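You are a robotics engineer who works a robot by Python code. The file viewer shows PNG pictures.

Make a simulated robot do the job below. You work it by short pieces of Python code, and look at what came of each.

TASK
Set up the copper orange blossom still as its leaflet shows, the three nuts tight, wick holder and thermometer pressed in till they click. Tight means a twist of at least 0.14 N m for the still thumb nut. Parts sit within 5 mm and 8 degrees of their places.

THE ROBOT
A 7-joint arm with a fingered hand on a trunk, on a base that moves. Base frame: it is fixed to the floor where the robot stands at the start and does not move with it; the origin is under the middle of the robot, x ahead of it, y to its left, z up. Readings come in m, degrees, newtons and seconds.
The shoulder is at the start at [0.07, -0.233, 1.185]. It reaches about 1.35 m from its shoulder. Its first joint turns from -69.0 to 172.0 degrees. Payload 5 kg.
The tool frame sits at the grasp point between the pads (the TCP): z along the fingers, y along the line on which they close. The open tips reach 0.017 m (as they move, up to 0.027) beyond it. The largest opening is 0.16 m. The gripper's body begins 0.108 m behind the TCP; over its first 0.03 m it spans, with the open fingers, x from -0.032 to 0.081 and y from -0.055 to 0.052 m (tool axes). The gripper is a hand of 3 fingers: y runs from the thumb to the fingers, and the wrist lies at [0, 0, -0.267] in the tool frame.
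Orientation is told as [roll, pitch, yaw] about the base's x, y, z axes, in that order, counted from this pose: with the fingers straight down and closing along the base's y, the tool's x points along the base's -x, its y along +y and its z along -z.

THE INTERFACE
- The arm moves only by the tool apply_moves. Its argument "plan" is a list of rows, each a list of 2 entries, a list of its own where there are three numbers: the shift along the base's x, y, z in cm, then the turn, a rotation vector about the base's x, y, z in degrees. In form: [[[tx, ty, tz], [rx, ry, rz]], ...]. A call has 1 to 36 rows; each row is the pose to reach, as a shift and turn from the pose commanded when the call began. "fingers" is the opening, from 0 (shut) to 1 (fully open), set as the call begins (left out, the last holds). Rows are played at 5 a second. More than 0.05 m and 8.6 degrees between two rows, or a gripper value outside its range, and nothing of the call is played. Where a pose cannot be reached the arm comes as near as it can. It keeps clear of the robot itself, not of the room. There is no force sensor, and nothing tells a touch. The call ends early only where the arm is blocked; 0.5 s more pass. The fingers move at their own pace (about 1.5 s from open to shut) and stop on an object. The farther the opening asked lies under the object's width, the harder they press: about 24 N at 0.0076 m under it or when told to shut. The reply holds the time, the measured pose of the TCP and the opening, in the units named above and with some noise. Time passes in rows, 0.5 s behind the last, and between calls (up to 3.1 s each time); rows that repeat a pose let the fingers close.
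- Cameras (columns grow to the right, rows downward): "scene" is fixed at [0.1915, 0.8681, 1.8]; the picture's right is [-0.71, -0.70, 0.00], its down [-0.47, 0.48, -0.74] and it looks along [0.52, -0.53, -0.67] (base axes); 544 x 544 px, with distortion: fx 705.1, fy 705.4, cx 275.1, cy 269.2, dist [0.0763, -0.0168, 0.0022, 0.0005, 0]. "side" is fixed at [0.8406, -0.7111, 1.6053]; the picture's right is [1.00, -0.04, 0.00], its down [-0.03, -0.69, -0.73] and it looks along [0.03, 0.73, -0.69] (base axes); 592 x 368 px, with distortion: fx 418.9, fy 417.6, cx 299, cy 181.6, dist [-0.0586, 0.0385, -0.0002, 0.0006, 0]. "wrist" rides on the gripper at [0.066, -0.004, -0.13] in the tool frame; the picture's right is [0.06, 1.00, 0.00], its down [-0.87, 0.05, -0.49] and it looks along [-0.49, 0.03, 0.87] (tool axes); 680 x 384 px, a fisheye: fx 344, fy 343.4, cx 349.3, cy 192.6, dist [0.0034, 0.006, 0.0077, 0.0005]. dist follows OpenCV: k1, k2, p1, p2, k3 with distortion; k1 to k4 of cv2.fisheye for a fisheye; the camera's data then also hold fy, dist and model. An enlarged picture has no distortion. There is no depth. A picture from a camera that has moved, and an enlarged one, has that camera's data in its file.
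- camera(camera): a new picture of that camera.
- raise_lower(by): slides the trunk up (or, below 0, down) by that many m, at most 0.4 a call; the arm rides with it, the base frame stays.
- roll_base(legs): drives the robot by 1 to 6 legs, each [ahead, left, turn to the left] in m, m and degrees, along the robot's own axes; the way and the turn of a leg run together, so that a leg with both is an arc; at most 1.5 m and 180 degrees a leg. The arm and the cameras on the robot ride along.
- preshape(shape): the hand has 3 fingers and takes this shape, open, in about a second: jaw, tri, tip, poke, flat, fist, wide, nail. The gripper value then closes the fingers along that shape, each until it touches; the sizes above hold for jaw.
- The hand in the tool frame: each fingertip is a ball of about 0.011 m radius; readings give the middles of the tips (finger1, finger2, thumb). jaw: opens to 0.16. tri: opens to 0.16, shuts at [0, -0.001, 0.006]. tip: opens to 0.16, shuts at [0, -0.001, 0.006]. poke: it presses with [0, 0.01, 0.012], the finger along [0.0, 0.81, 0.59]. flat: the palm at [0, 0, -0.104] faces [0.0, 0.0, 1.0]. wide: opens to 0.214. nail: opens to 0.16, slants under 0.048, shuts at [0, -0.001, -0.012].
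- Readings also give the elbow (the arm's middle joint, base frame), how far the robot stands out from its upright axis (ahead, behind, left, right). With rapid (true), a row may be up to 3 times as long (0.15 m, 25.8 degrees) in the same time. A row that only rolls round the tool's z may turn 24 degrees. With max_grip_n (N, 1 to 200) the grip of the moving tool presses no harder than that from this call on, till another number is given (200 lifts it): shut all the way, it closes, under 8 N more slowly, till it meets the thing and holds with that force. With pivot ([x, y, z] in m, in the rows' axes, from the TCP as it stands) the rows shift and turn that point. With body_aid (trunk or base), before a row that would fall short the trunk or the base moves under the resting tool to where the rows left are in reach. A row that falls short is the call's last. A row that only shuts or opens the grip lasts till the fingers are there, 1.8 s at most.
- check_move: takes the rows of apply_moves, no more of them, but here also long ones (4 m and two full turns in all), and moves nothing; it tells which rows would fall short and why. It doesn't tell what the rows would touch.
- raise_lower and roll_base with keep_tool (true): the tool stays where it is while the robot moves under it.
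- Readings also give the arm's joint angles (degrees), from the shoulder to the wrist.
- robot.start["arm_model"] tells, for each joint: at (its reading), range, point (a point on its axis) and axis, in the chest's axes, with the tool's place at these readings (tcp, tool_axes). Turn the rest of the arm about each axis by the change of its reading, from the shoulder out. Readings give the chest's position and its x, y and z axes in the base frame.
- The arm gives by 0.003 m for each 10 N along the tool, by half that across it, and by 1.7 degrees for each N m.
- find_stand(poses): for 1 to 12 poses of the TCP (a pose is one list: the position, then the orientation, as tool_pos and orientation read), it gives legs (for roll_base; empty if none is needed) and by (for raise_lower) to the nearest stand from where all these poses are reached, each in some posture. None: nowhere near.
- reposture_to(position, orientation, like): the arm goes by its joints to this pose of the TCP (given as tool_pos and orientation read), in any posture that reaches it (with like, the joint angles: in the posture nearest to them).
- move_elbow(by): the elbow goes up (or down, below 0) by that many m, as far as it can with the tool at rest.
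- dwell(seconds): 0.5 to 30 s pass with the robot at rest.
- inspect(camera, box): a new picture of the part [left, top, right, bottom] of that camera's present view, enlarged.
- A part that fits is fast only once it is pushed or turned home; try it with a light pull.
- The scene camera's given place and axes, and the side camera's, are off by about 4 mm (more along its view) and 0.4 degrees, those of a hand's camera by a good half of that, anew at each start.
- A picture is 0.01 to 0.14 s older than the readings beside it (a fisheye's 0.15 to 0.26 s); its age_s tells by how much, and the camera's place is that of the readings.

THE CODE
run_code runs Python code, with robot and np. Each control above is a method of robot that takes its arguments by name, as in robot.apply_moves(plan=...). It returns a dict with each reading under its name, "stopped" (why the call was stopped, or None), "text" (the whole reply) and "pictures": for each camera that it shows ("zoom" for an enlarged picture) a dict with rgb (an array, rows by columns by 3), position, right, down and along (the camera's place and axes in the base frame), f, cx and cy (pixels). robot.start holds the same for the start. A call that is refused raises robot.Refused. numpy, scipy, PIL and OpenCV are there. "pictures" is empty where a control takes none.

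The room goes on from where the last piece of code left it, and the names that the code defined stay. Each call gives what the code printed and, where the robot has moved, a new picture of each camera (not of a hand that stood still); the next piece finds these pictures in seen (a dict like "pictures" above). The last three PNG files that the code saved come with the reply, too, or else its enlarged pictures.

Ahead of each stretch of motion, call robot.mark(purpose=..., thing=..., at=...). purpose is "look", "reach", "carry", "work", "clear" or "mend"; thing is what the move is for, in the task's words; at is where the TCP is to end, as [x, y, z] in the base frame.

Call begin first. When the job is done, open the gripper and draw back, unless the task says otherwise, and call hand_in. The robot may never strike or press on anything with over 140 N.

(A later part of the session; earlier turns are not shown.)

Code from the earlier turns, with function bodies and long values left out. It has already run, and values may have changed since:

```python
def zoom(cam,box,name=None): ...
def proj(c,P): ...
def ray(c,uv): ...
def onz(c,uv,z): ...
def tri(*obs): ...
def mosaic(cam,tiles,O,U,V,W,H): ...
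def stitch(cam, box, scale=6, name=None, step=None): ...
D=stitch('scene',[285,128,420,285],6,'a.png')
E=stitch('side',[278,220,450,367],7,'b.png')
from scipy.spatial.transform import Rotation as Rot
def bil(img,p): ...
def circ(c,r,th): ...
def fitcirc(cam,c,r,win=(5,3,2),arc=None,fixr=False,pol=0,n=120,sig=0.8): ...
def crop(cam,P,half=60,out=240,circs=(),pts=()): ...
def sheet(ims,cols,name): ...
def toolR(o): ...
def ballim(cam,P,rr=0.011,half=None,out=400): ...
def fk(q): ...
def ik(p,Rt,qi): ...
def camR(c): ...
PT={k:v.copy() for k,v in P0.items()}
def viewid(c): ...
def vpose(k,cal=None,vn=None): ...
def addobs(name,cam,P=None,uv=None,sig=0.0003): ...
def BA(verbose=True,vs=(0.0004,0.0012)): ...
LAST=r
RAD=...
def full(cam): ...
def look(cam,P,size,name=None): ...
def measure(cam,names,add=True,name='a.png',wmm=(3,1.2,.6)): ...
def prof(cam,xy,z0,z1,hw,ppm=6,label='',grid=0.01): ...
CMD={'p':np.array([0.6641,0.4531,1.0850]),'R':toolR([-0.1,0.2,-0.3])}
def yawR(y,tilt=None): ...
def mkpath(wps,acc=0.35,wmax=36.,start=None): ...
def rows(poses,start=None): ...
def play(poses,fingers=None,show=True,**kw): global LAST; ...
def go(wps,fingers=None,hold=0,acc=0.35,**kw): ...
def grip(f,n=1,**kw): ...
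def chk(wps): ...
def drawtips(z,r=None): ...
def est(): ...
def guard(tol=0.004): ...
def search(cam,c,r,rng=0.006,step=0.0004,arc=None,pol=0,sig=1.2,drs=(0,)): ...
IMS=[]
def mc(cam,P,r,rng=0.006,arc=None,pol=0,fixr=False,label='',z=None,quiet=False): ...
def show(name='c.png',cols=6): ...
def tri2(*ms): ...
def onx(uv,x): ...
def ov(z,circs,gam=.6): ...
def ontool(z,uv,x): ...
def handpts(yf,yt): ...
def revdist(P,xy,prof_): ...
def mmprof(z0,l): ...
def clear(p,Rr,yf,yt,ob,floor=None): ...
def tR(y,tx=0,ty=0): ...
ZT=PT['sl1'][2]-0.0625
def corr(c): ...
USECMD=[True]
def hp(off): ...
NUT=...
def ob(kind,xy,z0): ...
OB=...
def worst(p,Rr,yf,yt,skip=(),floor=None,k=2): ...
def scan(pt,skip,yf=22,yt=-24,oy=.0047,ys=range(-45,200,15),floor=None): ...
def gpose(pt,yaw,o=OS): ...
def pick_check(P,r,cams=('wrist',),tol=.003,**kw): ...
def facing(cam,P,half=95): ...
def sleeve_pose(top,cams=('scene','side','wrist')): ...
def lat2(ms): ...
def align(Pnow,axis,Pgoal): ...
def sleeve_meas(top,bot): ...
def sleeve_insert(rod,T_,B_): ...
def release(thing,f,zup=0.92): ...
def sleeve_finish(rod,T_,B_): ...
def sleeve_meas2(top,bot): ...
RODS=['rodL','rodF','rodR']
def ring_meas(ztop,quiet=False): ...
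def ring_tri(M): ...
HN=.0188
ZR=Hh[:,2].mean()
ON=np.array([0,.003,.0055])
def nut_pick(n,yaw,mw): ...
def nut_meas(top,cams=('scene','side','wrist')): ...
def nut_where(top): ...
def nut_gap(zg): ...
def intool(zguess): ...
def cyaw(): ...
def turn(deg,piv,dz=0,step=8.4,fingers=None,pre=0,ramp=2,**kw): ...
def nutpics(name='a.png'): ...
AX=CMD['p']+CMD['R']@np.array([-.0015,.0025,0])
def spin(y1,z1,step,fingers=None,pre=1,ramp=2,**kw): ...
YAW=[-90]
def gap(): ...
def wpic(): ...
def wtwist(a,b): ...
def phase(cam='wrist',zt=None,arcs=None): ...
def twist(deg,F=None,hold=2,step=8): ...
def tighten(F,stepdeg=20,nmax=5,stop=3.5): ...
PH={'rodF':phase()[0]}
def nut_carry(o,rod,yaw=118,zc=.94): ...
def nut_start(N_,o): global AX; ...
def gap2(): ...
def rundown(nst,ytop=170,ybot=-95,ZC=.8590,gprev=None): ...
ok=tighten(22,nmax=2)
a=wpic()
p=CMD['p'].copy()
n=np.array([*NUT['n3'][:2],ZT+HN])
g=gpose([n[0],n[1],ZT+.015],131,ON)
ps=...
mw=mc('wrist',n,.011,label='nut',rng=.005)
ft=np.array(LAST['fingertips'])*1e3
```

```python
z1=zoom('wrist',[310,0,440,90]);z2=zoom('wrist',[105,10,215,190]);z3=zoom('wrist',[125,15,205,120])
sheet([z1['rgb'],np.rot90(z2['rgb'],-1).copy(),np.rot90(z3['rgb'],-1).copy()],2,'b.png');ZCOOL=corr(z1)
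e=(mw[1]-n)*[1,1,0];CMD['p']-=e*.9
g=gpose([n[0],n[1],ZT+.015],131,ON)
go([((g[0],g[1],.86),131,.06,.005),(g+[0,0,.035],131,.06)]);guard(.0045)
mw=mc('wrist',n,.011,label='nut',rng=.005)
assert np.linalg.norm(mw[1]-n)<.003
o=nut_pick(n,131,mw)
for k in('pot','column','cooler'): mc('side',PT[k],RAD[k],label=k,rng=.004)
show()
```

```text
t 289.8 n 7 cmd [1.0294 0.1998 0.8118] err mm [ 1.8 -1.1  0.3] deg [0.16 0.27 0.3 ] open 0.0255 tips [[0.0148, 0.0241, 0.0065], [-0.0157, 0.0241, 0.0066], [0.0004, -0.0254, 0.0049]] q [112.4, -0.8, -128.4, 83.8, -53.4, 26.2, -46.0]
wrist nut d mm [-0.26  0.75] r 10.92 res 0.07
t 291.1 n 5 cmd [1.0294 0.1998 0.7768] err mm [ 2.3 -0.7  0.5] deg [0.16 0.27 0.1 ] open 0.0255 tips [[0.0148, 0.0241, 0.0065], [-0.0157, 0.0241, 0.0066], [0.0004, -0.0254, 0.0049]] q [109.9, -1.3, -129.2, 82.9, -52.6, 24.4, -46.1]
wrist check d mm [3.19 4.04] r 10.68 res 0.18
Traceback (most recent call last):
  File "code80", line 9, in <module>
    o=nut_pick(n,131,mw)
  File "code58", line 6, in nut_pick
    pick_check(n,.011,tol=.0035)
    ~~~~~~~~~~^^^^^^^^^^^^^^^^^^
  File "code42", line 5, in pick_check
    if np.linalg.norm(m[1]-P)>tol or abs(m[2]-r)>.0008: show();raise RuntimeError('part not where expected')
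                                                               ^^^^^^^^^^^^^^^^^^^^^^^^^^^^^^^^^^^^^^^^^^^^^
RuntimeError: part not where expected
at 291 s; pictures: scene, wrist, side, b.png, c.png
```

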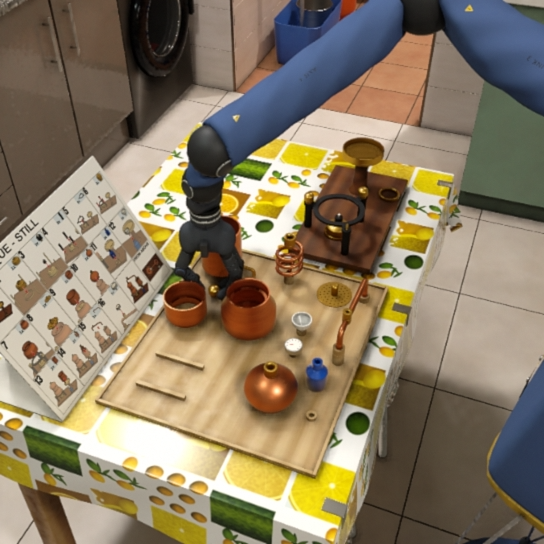

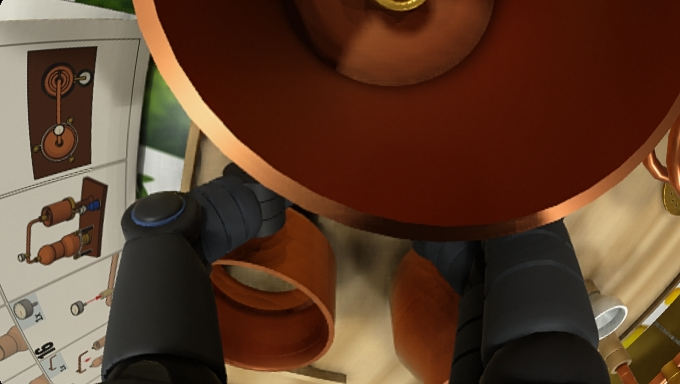

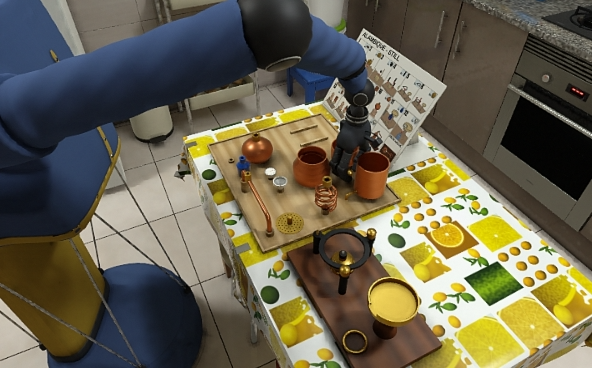

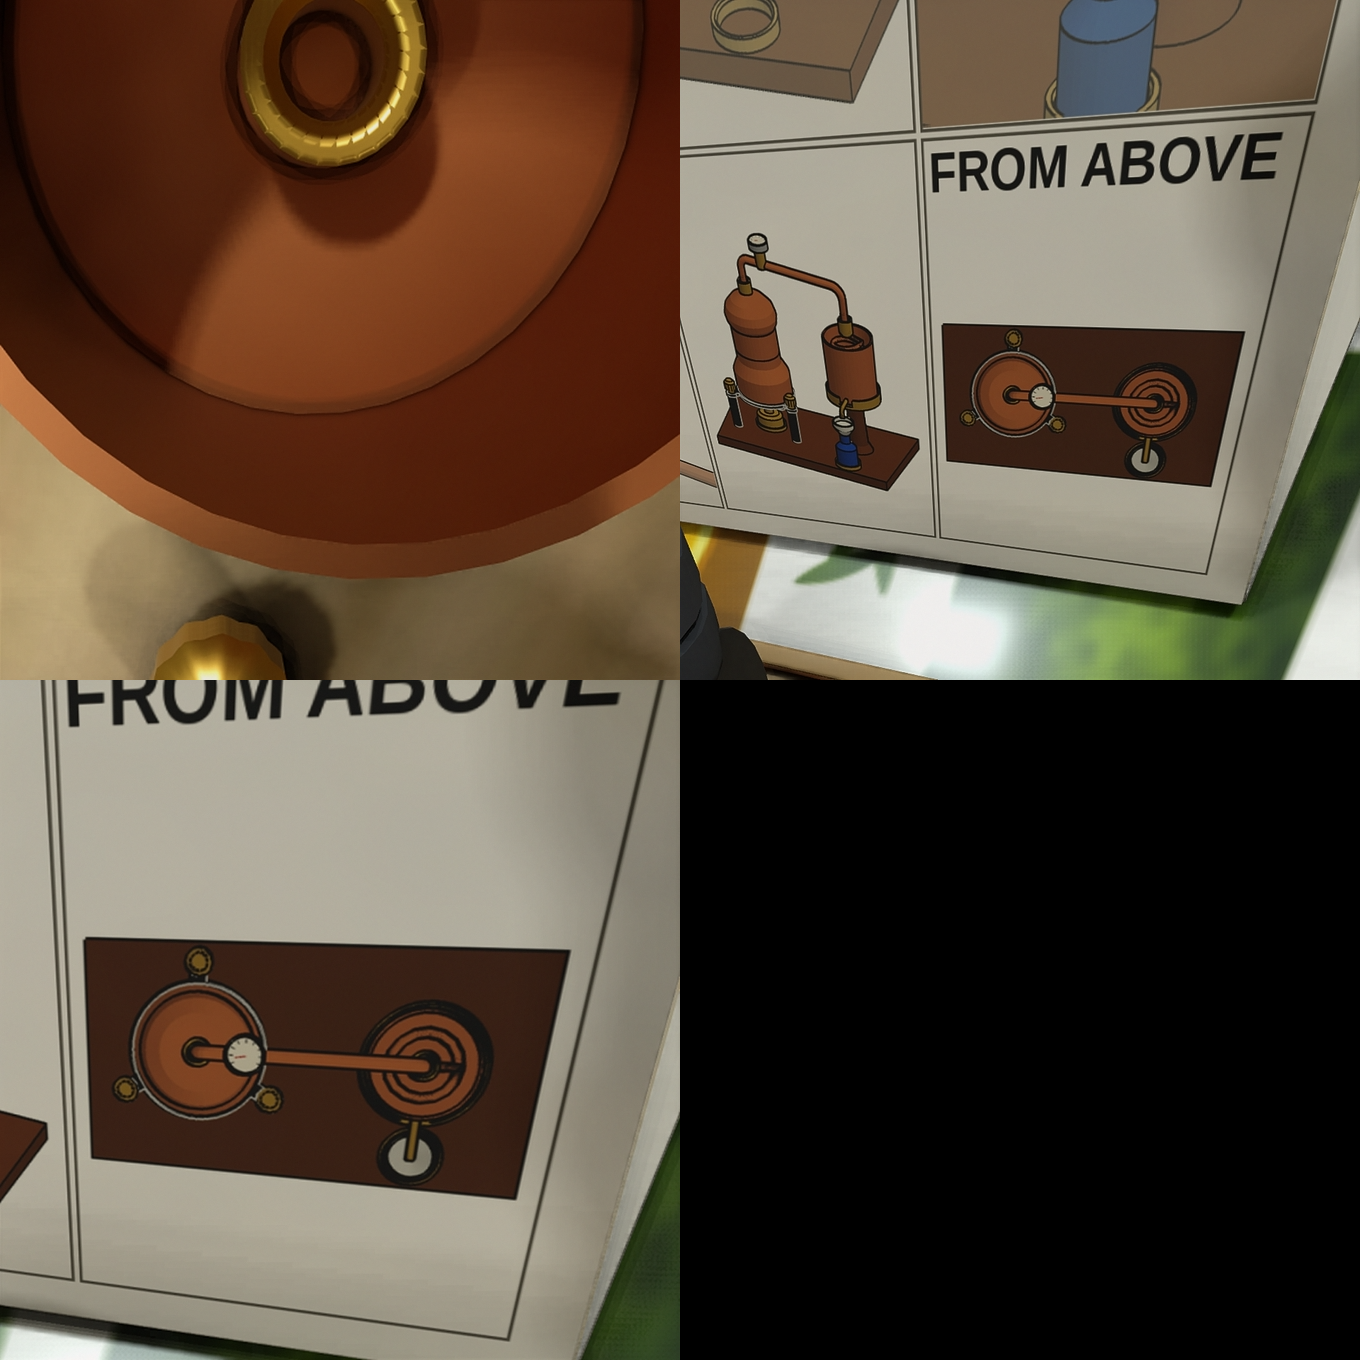

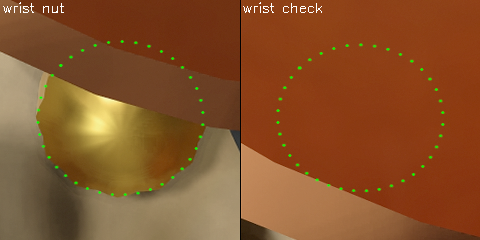

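```python
pick_check(n,.011,('scene',))
grip(0,max_grip_n=12)
m=mc('scene',n,.011,label='held');z1=look('scene',n,.09,'b.png')
t=np.array(LAST['fingertips'])[:,:2];c=np.linalg.solve(2*(t[1:]-t[0]),(t[1:]**2).sum(1)-(t[0]**2).sum());o=np.array([c[0],c[1]+.001,.0017]);print(o*1e3)
assert .005<LAST['opening']<.016
rod=PT['rodL'];yaw=118;hv=np.array([rod[0],rod[1],rod[2]+.005+HN])-yawR(yaw)@o
robot.mark(purpose='carry',thing='thumb nut',at=list(map(float,hv-[0,0,.015])))
p=CMD['p'].copy()
go([((p[0],p[1],.83),None,.08,0),((p[0],p[1],.945),None,.15,.035),((hv[0],hv[1],.945),yaw,.2,.035),(hv,yaw,.1)]);YAW[0]=yaw
o=intool(CMD['p'][2]-.0017);print(o*1e3)
top=hp(o);N_=nut_where(top);N_=nut_where(N_);print('off',((N_-rod-[0,0,HN+.005])*1e3).round(1))
for k in('pot','column','cooler'): mc('scene',PT[k],RAD[k],label=k,rng=.004)
show()
z1=look('scene',N_-[0,0,.012],0.06);z2=look('side',N_-[0,0,.012],0.06)
cs=[(N_,.011),(N_-[0,0,.0123],.011),(N_-[0,0,HN],.0085),(rod,.002)];sheet([ov(z1,cs),ov(z2,cs)],2,'a.png')
```

```text
scene check d mm [ 0.17 -0.28] r 10.99 res 0.1
t 292.2 n 1 cmd [1.0294 0.1998 0.7768] err mm [ 2.4 -0.7  0.4] deg [0.16 0.27 0.1 ] open 0.0103 tips [[0.0151, 0.0162, 0.0064], [-0.0151, 0.0158, 0.0073], [0.0001, -0.0157, 0.0047]] q [109.9, -1.3, -129.2, 82.9, -52.6, 24.3, -46.1]
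scene held d mm [ 0.69 -0.4 ] r 10.92 res 0.14
[0.16228666 4.74735737 1.7       ]
t 296.9 n 21 cmd [ 0.9145 -0.0843  0.8767] err mm [ 0.3 -0.1  2.3] deg [-0.1  0.4  0.2] open 0.0098 tips [[0.0151, 0.0162, 0.0064], [-0.0148, 0.0155, 0.0058], [0.0001, -0.0145, 0.0042]] q [119.8, 31.5, -124.8, 114.0, -63.7, 15.9, -40.0]
[-0.35691931  4.22732527  1.7       ]
scene nut d mm [-0.46 -0.29] r 10.75 res 0.12
side nut d mm [-0.86  1.65] r 10.83 res 0.15
scene nut d mm [-0.24  0.29] r 10.74 res 0.11
side nut d mm [0.1  0.38] r 10.79 res 0.16
off [-0.7  1.   1. ]
scene pot d mm [-0.11  0.05] r 42.4 res 0.03
scene column d mm [-0.06 -0.06] r 42.5 res 0.03
scene cooler d mm [-0.19  0.18] r 43.9 res 0.05
at 297 s; pictures: scene, wrist, side, b.png, c.png, a.png
```

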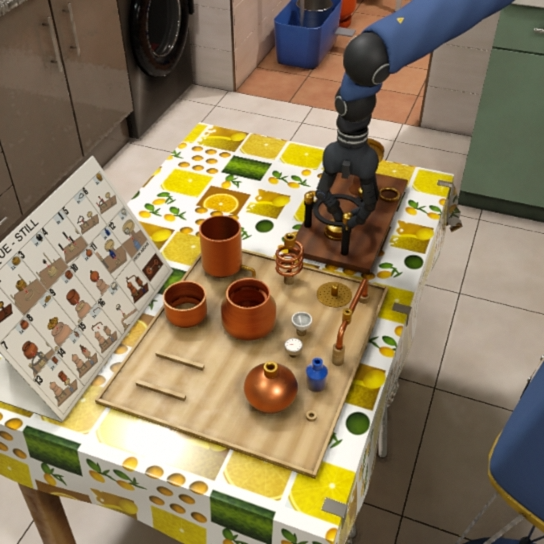

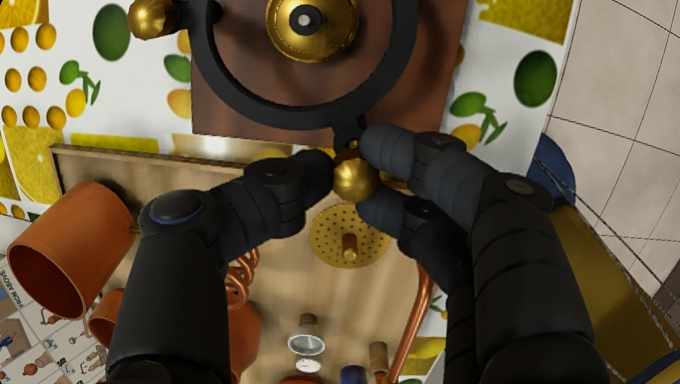

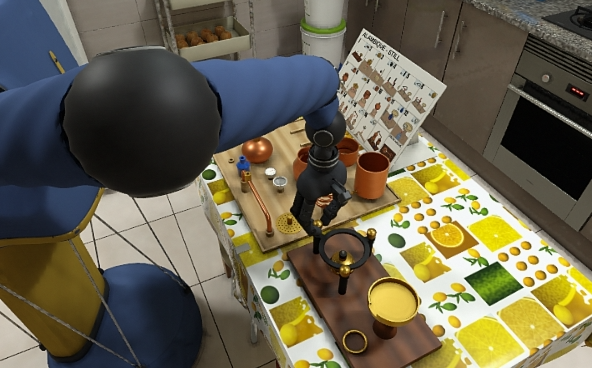

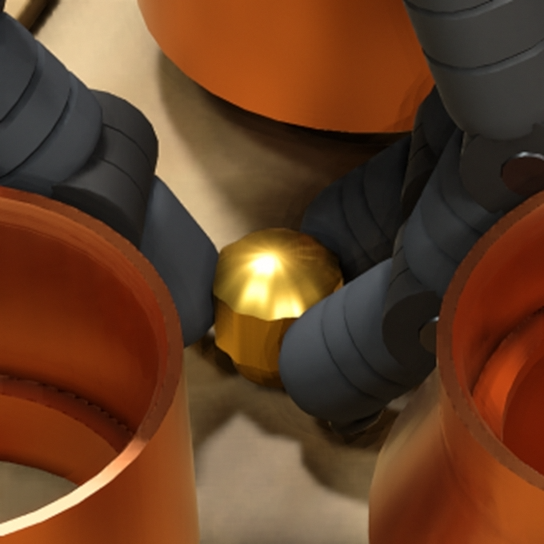

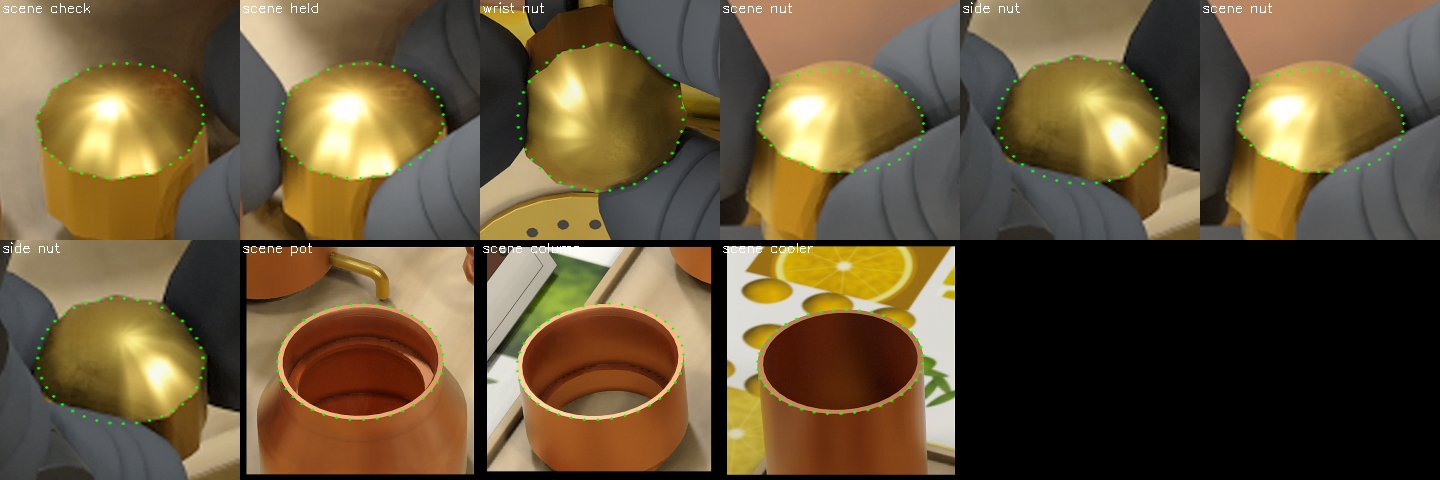

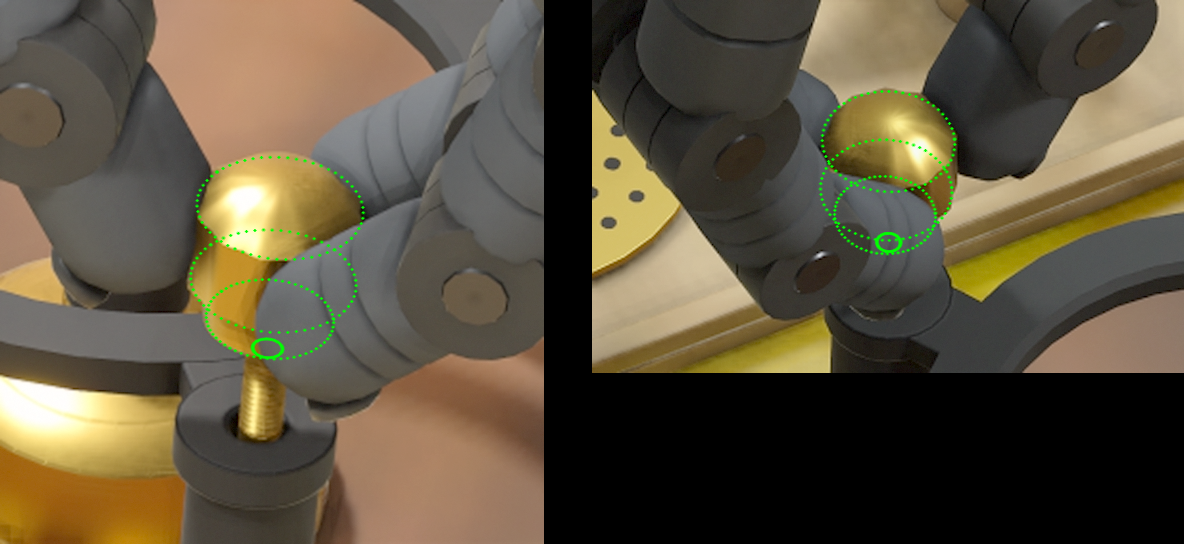

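```python
z1=look('scene',N_-[0,0,.008],0.035);z2=look('side',N_-[0,0,.008],0.035);z3=look('wrist',N_-[0,0,.006],0.035)
Nw=hp(o);cs=[(N_,.011),(N_-[0,0,.0123],.011),(N_-[0,0,HN],.0085)];cw=[(Nw,.011),(Nw-[0,0,.0123],.011)]
sheet([prof(z1,N_[:2],N_[2]-.03,N_[2]+.012,.018,ppm=15,grid=.005),prof(z2,N_[:2],N_[2]-.03,N_[2]+.016,.018,ppm=15,grid=.005),ov(z3,cw)],3,'a.png')
```

```text
at 297 s; pictures: none, as the robot has not moved
```

View /workdir/runs/start0/a.png

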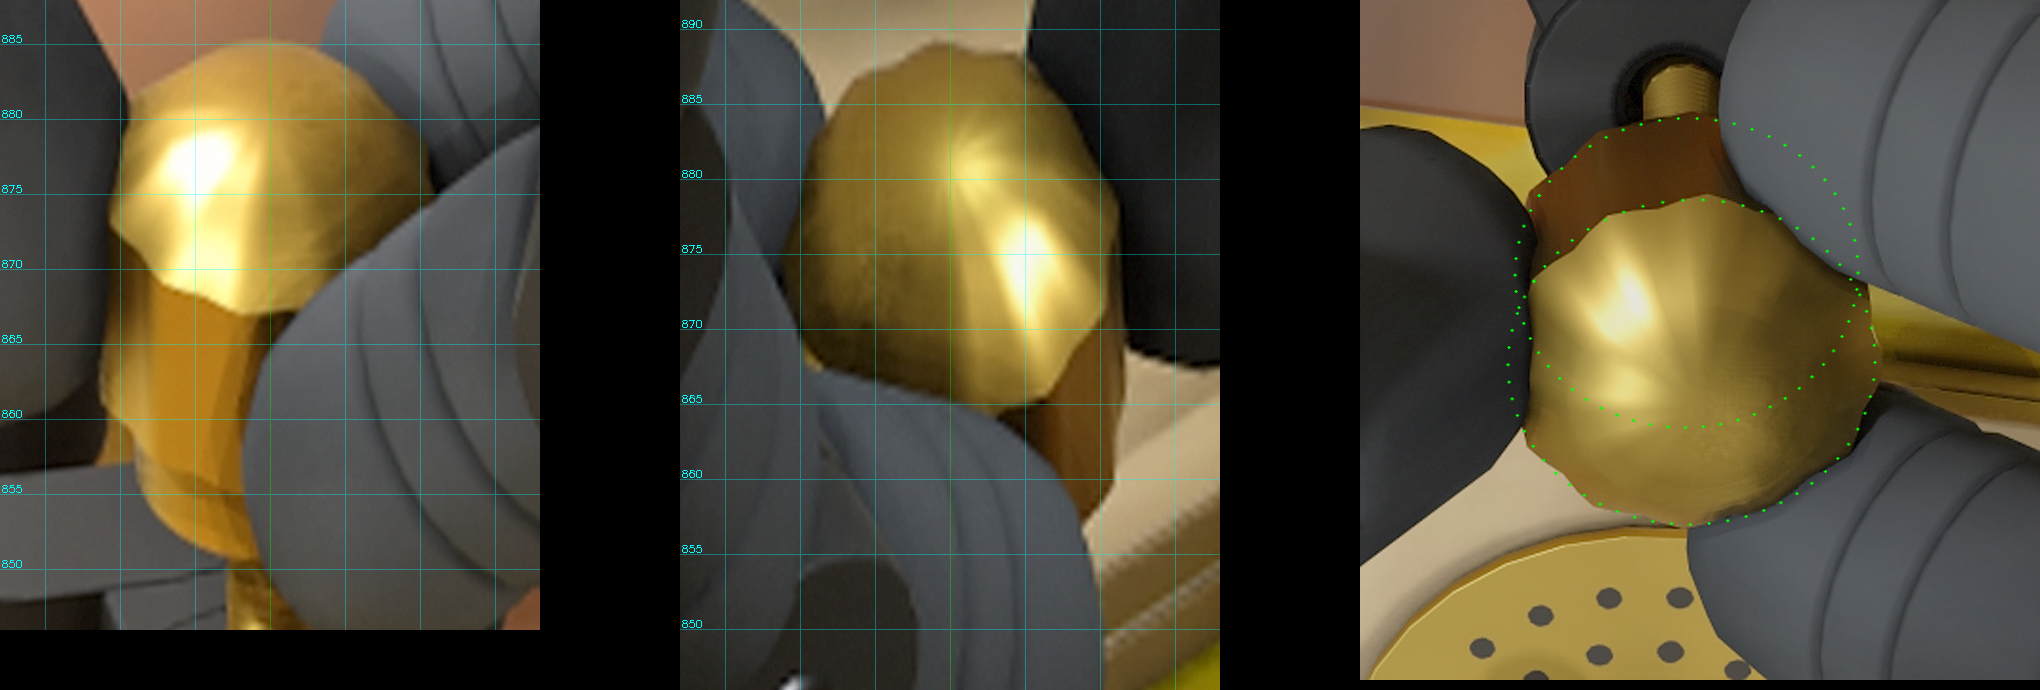

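```python
g0,pv=nut_start(N_+[.0004,.0002,0],o)
turn(-210,pv,dz=-.0004,step=16);YAW[0]-=210
g1=gap2()
assert g0-g1>.0003
AX[:2]=(CMD['p']+CMD['R']@np.array([(pv[0]+(LAST['fingertips'][0][1]-LAST['fingertips'][1][1])*.45)/2,.0036,0]))[:2]
rundown(3,ytop=170,ybot=-92,ZC=.8586,gprev=g1);est();show();nutpics();
```

```text
t 298.1 n 4 cmd [ 0.9149 -0.0856  0.8667] err mm [ 1.1 -0.3  0.2] deg [-0.01  0.45  0.2 ] open 0.0099 tips [[0.0151, 0.0162, 0.0064], [-0.0152, 0.0155, 0.0063], [0.0001, -0.0145, 0.0042]] q [118.9, 31.5, -125.1, 113.8, -63.4, 15.2, -40.3]
scene nut d mm [ 0.59 -1.58] r 10.93 res 0.14
side nut d mm [-0.02  0.04] r 11.04 res 0.15
off [-0.1 -0.7  0.9]
t 299.0 n 3 cmd [ 0.9149 -0.0852  0.859 ] err mm [ 0.2 -0.2  2.3] deg [-0.1  0.4  0.2] open 0.0099 tips [[0.0144, 0.0149, 0.0055], [-0.0152, 0.0155, 0.0063], [0.0001, -0.0145, 0.0042]] q [118.3, 31.4, -125.1, 113.7, -63.2, 14.6, -40.3]
gap mm [3.31 3.45]
pivot [-0.49165861  4.12918117  0.        ]
t 302.6 n 16 cmd [ 0.9069 -0.086   0.8586] err mm [ 0.5 -0.9  0.9] deg [ 0.   0.  -0.3] open 0.0101 tips [[0.0152, 0.0139, 0.0049], [-0.015, 0.0137, 0.0061], [-0.0003, -0.0163, 0.0047]] q [110.3, 35.6, -113.3, 114.2, -73.4, 10.2, 168.9]
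gap mm [2.7  2.79]
t 312.0 n 20 cmd [ 0.9077 -0.0863  0.8583] err mm [ 1.8 -0.3 -0. ] deg [ 0.   0.1 -0. ] open 0.0097 tips [[0.0153, 0.0131, 0.0062], [-0.0149, 0.0135, 0.0061], [0.0001, -0.0173, 0.0052]] q [110.8, 35.2, -114.5, 114.2, -72.3, 10.3, 168.6]
gap mm [1.97 2.09]
t 322.0 n 20 cmd [ 0.9077 -0.0863  0.8583] err mm [ 1.5 -0.4  0.8] deg [-0.1  0.  -0.3] open 0.0096 tips [[0.0146, 0.0141, 0.0064], [-0.0144, 0.0139, 0.0059], [-0.0001, -0.0164, 0.0052]] q [112.5, 34.7, -116.4, 114.5, -70.7, 11.0, 169.5]
gap mm [1.37 1.36]
t 331.7 n 20 cmd [ 0.9077 -0.0863  0.8583] err mm [ 0.3 -0.   0.6] deg [0.  0.  0.3] open 0.0101 tips [[0.0153, 0.0129, 0.0061], [-0.0154, 0.0146, 0.0053], [-0.0004, -0.0169, 0.0044]] q [111.3, 35.2, -114.8, 114.4, -72.1, 10.4, 168.6]
gap mm [0.66 0.59]
bias mm: reading [ 0.3 -0.   0.6] camera [-0.5 -0.5  0. ]
at 332 s; pictures: scene, wrist, side, c.png, a.png
```

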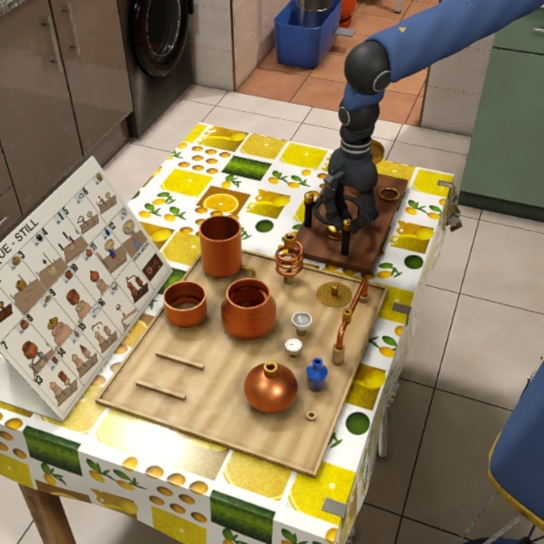

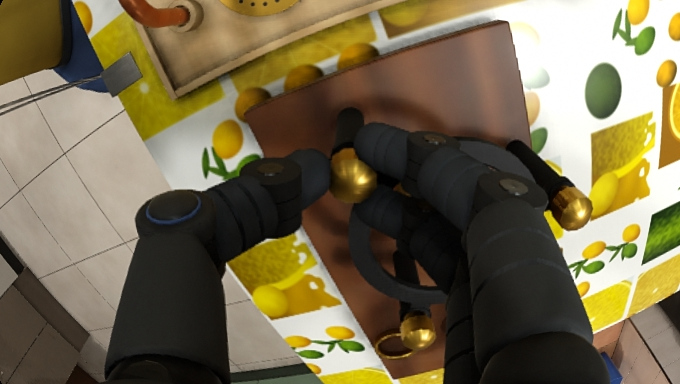

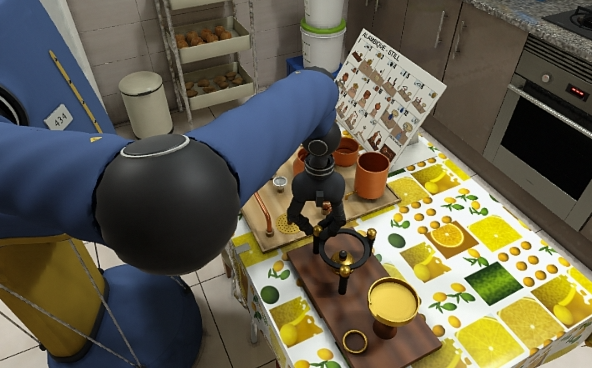

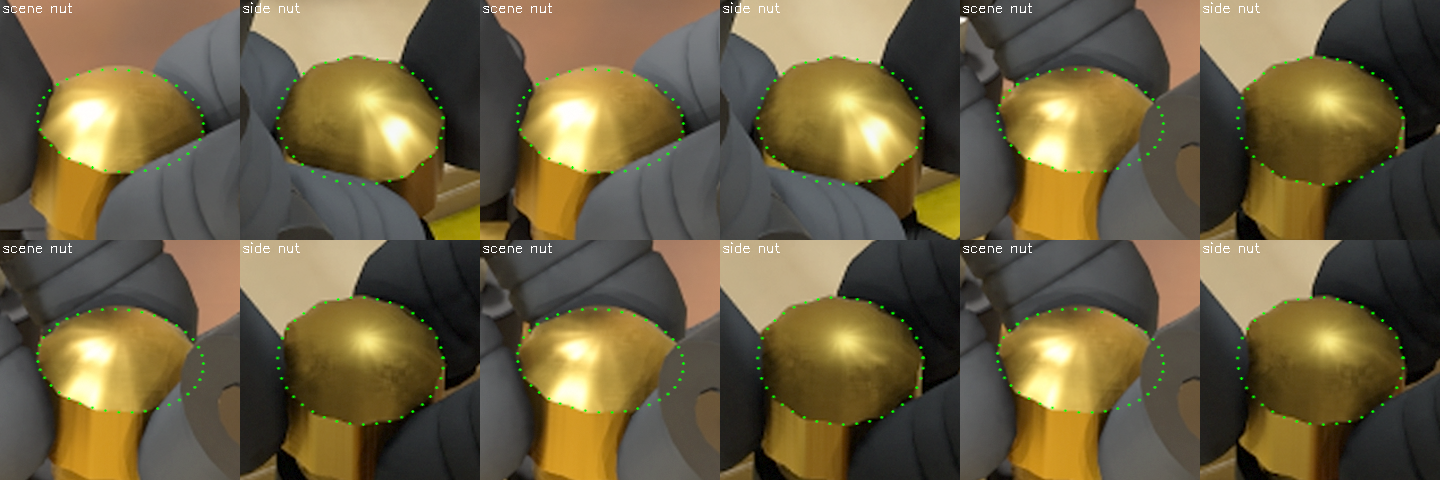

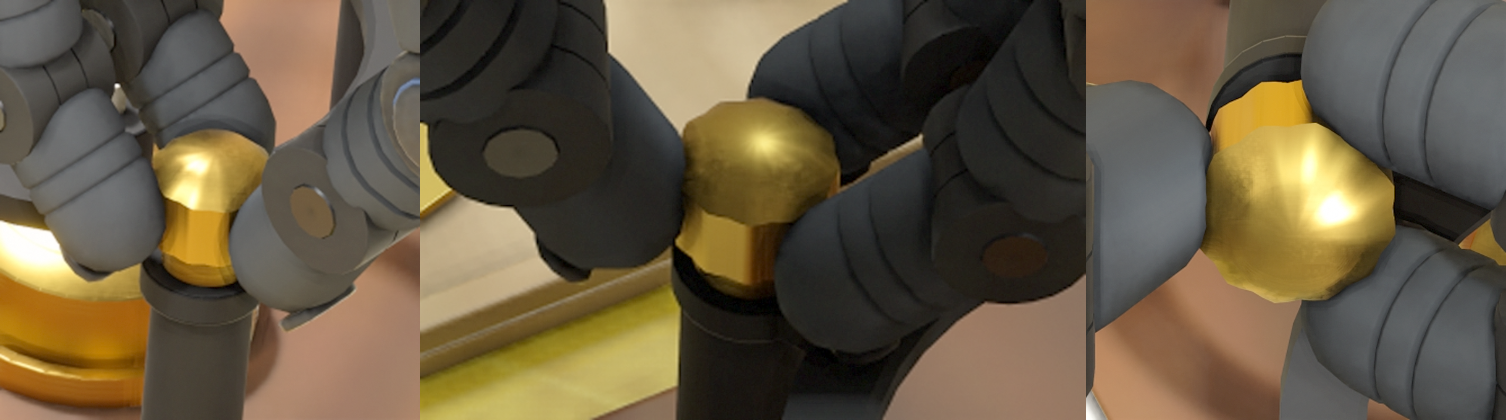

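```python
robot.mark(purpose='work',thing='thumb nut (tighten)',at=list(map(float,CMD['p'])))
spin(176,.8586,20,fingers=.17,show=False)
spin(-32,.8584,13,fingers=0,max_grip_n=22);gap2()
ph0=phase()[0]
for i in range(3):
    twist(-20);ph=phase()[0];print('nut moved',round((ph0-ph+4)%30-4,1),ph);ph0=ph
    lag=np.degrees(Rot.from_matrix(toolR(LAST['orientation'])@CMD['R'].T).as_rotvec())[2]
    if lag>.65: break
WA=wpic();show();nutpics();
```

```text
t 341.5 n 19 cmd [ 0.909  -0.0887  0.8584] err mm [-0.3 -1.8 -2.4] deg [-0.14 -0.03  0.3 ] open 0.0091 tips [[0.0147, 0.0093, 0.0043], [-0.0148, 0.0123, 0.0059], [0.0001, -0.0133, 0.0033]] q [113.5, 34.6, -117.9, 114.5, -69.7, 11.4, 108.7]
gap mm [1.01 0.76]
t 342.8 n 5 cmd [ 0.9083 -0.0881  0.8584] err mm [-1.9 -0.6 -1.4] deg [ 0.08  0.06 -0.1 ] open 0.0069 tips [[0.0151, 0.004, 0.0032], [-0.0148, 0.0123, 0.0059], [0.0003, -0.0105, 0.0032]] q [112.4, 35.1, -116.4, 114.6, -70.8, 10.9, 129.1]
nut moved -3.4 13.6
t 343.9 n 5 cmd [ 0.9079 -0.0872  0.8584] err mm [-0.9  0.3 -1.3] deg [-0.03  0.09  0.4 ] open 0.0061 tips [[0.0151, 0.004, 0.0032], [-0.0157, 0.0128, 0.005], [0.0003, -0.0105, 0.0032]] q [111.4, 35.2, -114.9, 114.5, -72.1, 10.7, 148.6]
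nut moved 16.8 26.8
t 345.0 n 5 cmd [ 0.9077 -0.0863  0.8584] err mm [-0.5  1.4 -1.8] deg [0.21 0.29 0.4 ] open 0.0046 tips [[0.0155, 0.0014, 0.0004], [-0.0148, 0.0138, 0.0062], [0.0003, -0.0105, 0.0032]] q [110.1, 35.5, -113.3, 114.3, -73.0, 10.1, 168.3]
nut moved 12.1 14.7
at 345 s; pictures: scene, wrist, side, c.png, a.png
```

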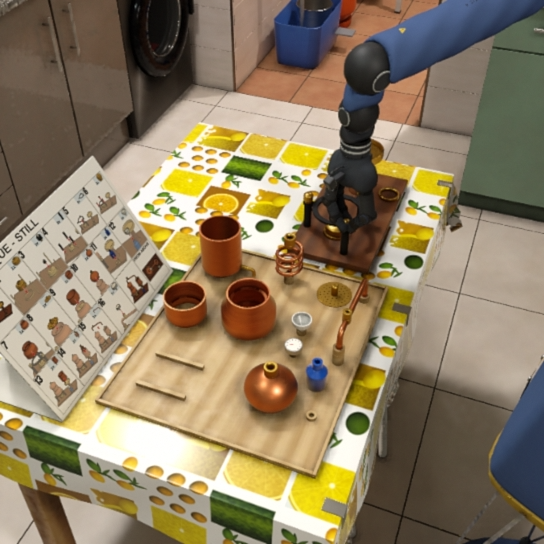

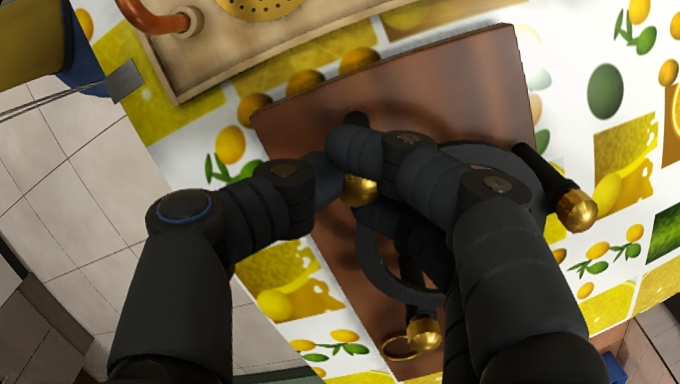

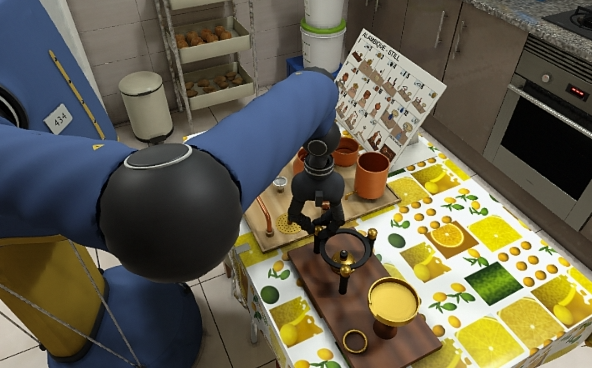

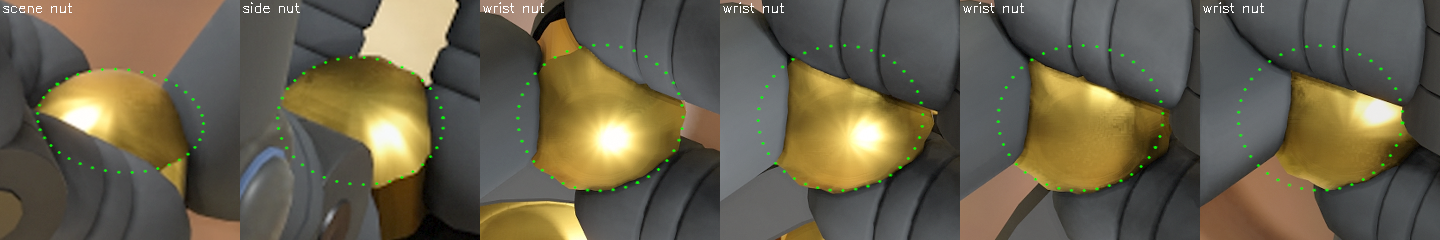

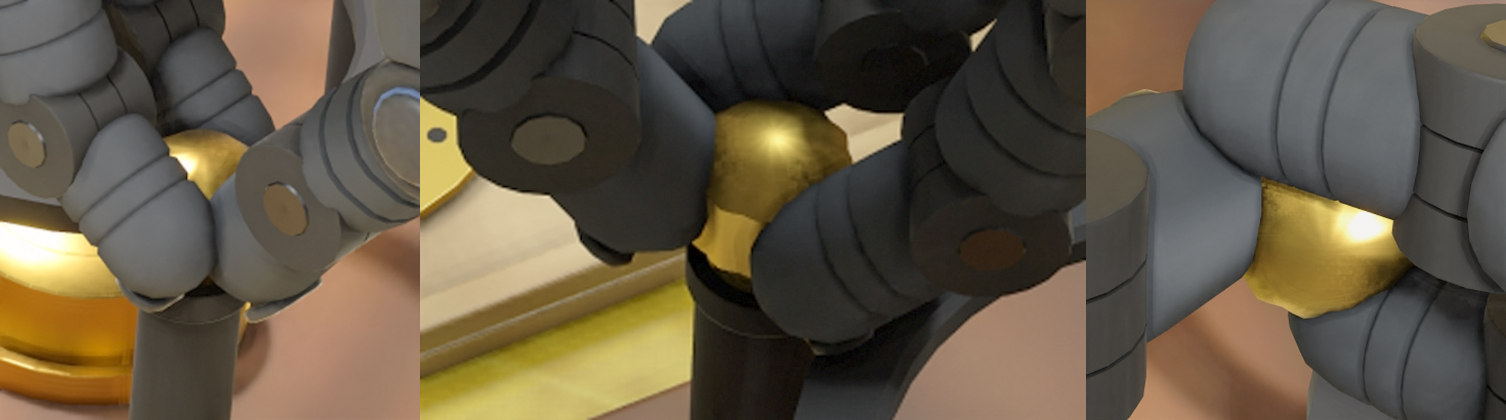

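```python
a=wpic();grip(.17);print('spring-back',wtwist(a,wpic()));print(phase(),phase('scene'),phase('side'));gap2()
oo=intool(ZR+HN+.0002);print('in tool',oo*1e3, 'axis',(CMD['p']+CMD['R']@oo-AX)*1e3);est();show();nutpics();
```

```text
t 346.3 n 1 cmd [ 0.9077 -0.0863  0.8584] err mm [0.5 0.3 1.4] deg [0.  0.1 0.1] open 0.0273 tips [[0.0147, 0.0261, 0.0068], [-0.0156, 0.0245, 0.0079], [-0.0001, -0.0264, 0.0051]] q [110.2, 35.5, -113.3, 114.1, -73.2, 10.2, 168.4]
spring-back (array([-0.038,  0.049, -0.319]), array([ 2.8 , -1.92,  1.38]), 325)
(21.4, 0.133) (21.2, 0.086) (21.6, 0.107)
gap mm [0.59 1.69]
in tool [0.44641122 3.90542589 1.13187705] axis [ 1.12033203  0.40756047 -1.7513854 ]
bias mm: reading [0.5 0.3 1.4] camera [ 0.8 -0.4 -0.2]
at 346 s; pictures: scene, wrist, side, c.png, a.png
```

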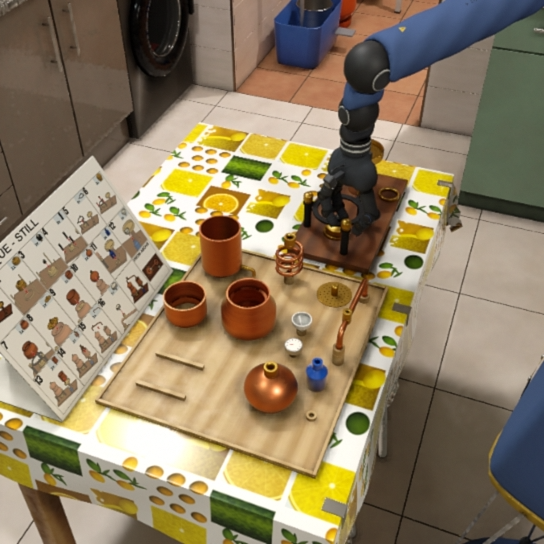

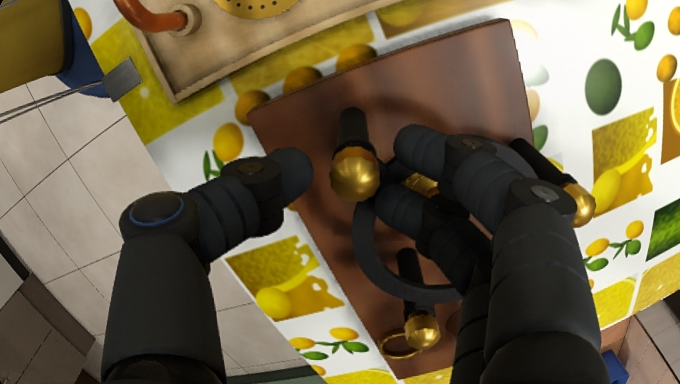

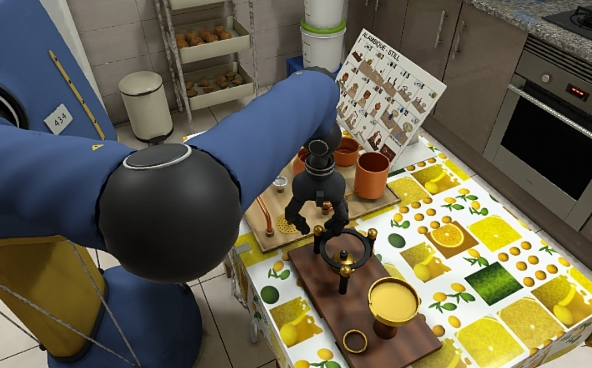

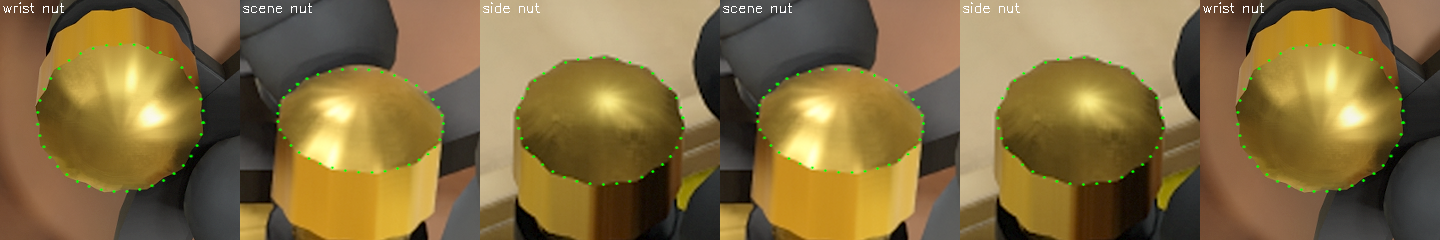

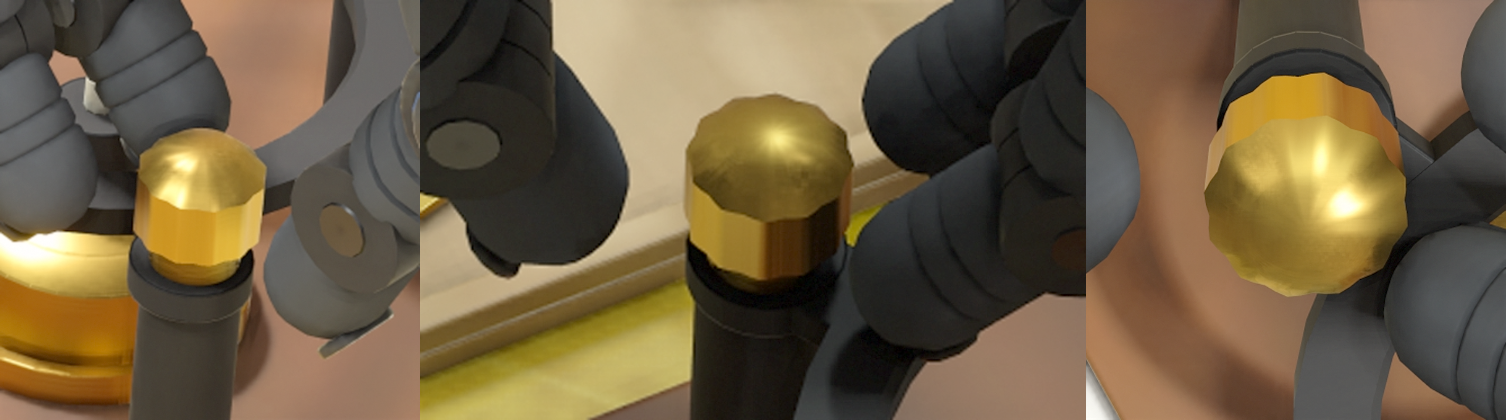

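```python
def board_meas(quiet=True):
    out={}
    for k in RODS:
        v=np.array([*PT[k][:2],ZR+HN]);ms=[mc(c,v,.011,label=k,rng=.004,quiet=quiet) for c in ('scene','side')]
        p_,e=tri2(*ms);p_[:2]=lat2(ms);out[k]=p_;print(k,((p_-v)*1e3).round(2),e)
    for k,r in (('bseat',.0249),('stand',.0495)):
        ms=[mc(c,PT[k],r,label=k,rng=.003,quiet=False) for c in ('scene','side')];p_,e=tri2(*ms);p_[:2]=lat2(ms);out[k]=p_;print(k,((p_-PT[k])*1e3).round(2),e)
    return out
BM=board_meas()
USECMD[0]=False
for k,r in (('bseat',.0249),('stand',.0495)):
    ms=[mc(c,PT[k],r,label=k+'0',rng=.003,z=corr(z_)) for c,z_ in (('scene',D),('side',E))]
USECMD[0]=True
show()
```

```text
rodL [2.12 0.97 0.23] [0. 0.]
rodF [ 2.22 -0.08  0.02] [0.06 0.06]
rodR [ 0.52 -2.34 -2.17] [1.8 1.8]
scene bseat d mm [ 0.94 -0.22] r 24.98 res 0.05
side bseat d mm [0.44 0.57] r 24.91 res 0.09
bseat [0.44 0.55 0.51] [0.09 0.09]
scene stand d mm [ 1.7  -0.03] r 49.41 res 0.09
side stand d mm [0.31 2.35] r 49.11 res 0.04
stand [0.17 2.05 1.32] [0.24 0.24]
scene bseat0 d mm [ 0.74 -0.71] r 25.14 res 0.12
side bseat0 d mm [0.   0.14] r 24.84 res 0.12
scene stand0 d mm [ 0.82 -0.39] r 48.77 res 0.02
side stand0 d mm [-0.23  2.33] r 49.11 res 0.03
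at 346 s; pictures: c.png
```

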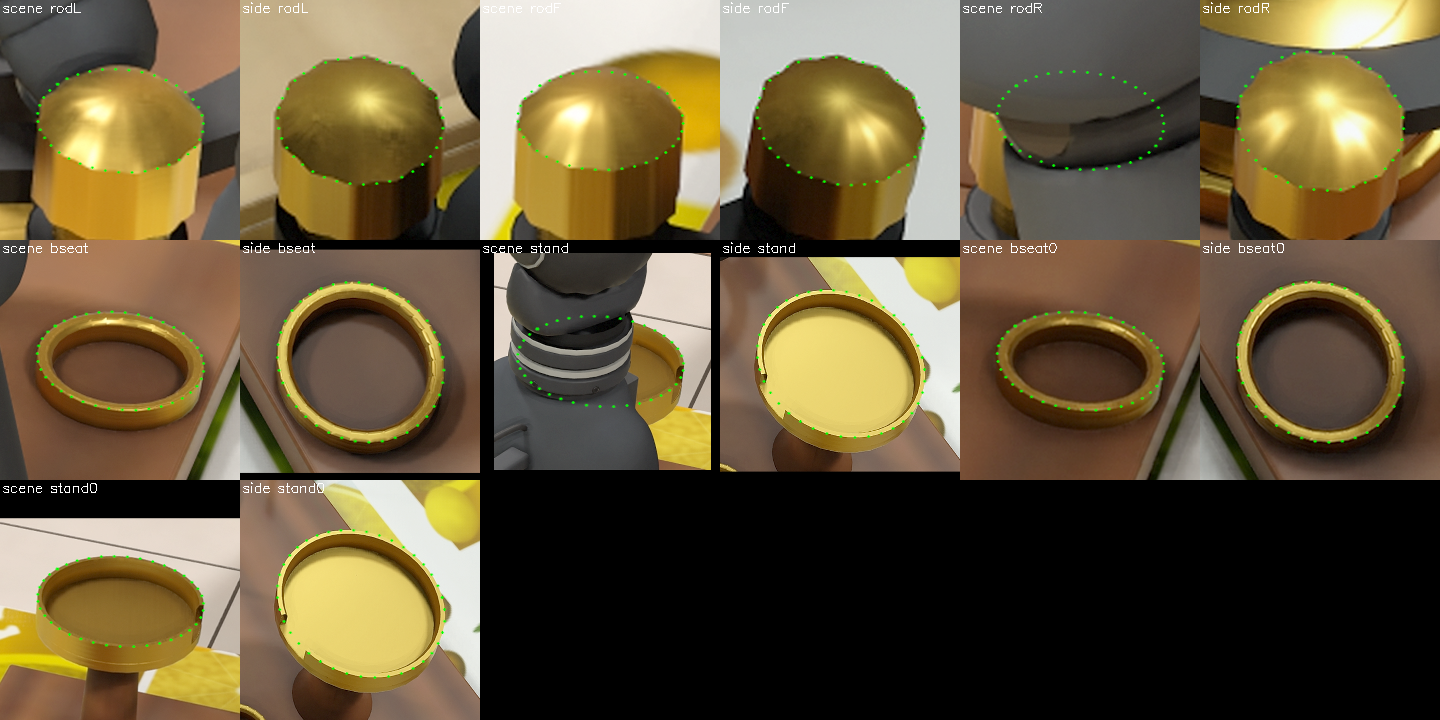

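```python
def fit2d(P,Q):
    P=np.array(P)[:,:2];Q=np.array(Q)[:,:2];a=P-P.mean(0);b=Q-Q.mean(0)
    t=np.arctan2(np.sum(a[:,0]*b[:,1]-a[:,1]*b[:,0]),np.sum(a*b));Rz=np.array([[np.cos(t),-np.sin(t)],[np.sin(t),np.cos(t)]])
    print('board turned',np.degrees(t).round(2),'res mm',(np.linalg.norm(a@Rz.T-b,axis=1)*1e3).round(2));return lambda v: np.r_[Rz@(np.array(v)[:2]-P.mean(0))+Q.mean(0),np.array(v)[2:]]
PT['bseat']=PT['bseat']+[0,.0001,.0005]
Tb=fit2d([PT['rodL'],PT['rodF'],PT['bseat']],[BM['rodL'],BM['rodF'],BM['bseat']])
for k in RODS+['bseat','stand','seat']: PT[k]=Tb(PT[k])
ctr=np.mean([PT[k] for k in RODS],0);rod=PT['rodL']
AX=CMD['p']+CMD['R']@oo;PV=np.array([0,.0036,0]);print(phase('side'))
spin(-15,.8584,16,pre=0,show=False);grip(0,max_grip_n=20)
for i in range(3):
    twist(-20);print('phase',phase(),phase('side'))
    lag=np.degrees(Rot.from_matrix(toolR(LAST['orientation'])@CMD['R'].T).as_rotvec())[2]
    if lag>.55 or LAST['fingertips'][0][1]<.008: break
show();nutpics();
```

```text
board turned -0.44 res mm [0.13 0.1  0.02]
(21.2, 0.103)
t 349.3 n 1 cmd [ 0.9107 -0.0894  0.8584] err mm [ 1.8 -0.4  1.3] deg [-0.03 -0.1   0.  ] open 0.0099 tips [[0.0154, 0.015, 0.007], [-0.0145, 0.0153, 0.0055], [-0.0003, -0.0173, 0.0056]] q [114.0, 34.3, -118.8, 114.1, -68.8, 11.8, 91.9]
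t 350.5 n 5 cmd [ 0.9096 -0.0889  0.8584] err mm [ 1.7 -0.6  0.4] deg [0.28 0.05 0.3 ] open 0.0088 tips [[0.0151, 0.0131, 0.006], [-0.0145, 0.0153, 0.0055], [0.0001, -0.0158, 0.0037]] q [112.9, 34.9, -117.3, 114.2, -69.8, 11.3, 111.3]
phase (20.7, 0.142) (20.5, 0.117)
t 351.6 n 5 cmd [ 0.9087 -0.088   0.8584] err mm [-0.1  0.5 -0.8] deg [ 0.11 -0.16 -0.1 ] open 0.0065 tips [[0.0153, 0.0073, 0.0036], [-0.015, 0.0129, 0.0065], [0.0001, -0.0128, 0.0045]] q [111.9, 35.2, -115.8, 114.5, -71.0, 10.5, 132.0]
phase (20.1, 0.086) (20.9, 0.063)
at 352 s; pictures: scene, wrist, side, c.png, a.png
```

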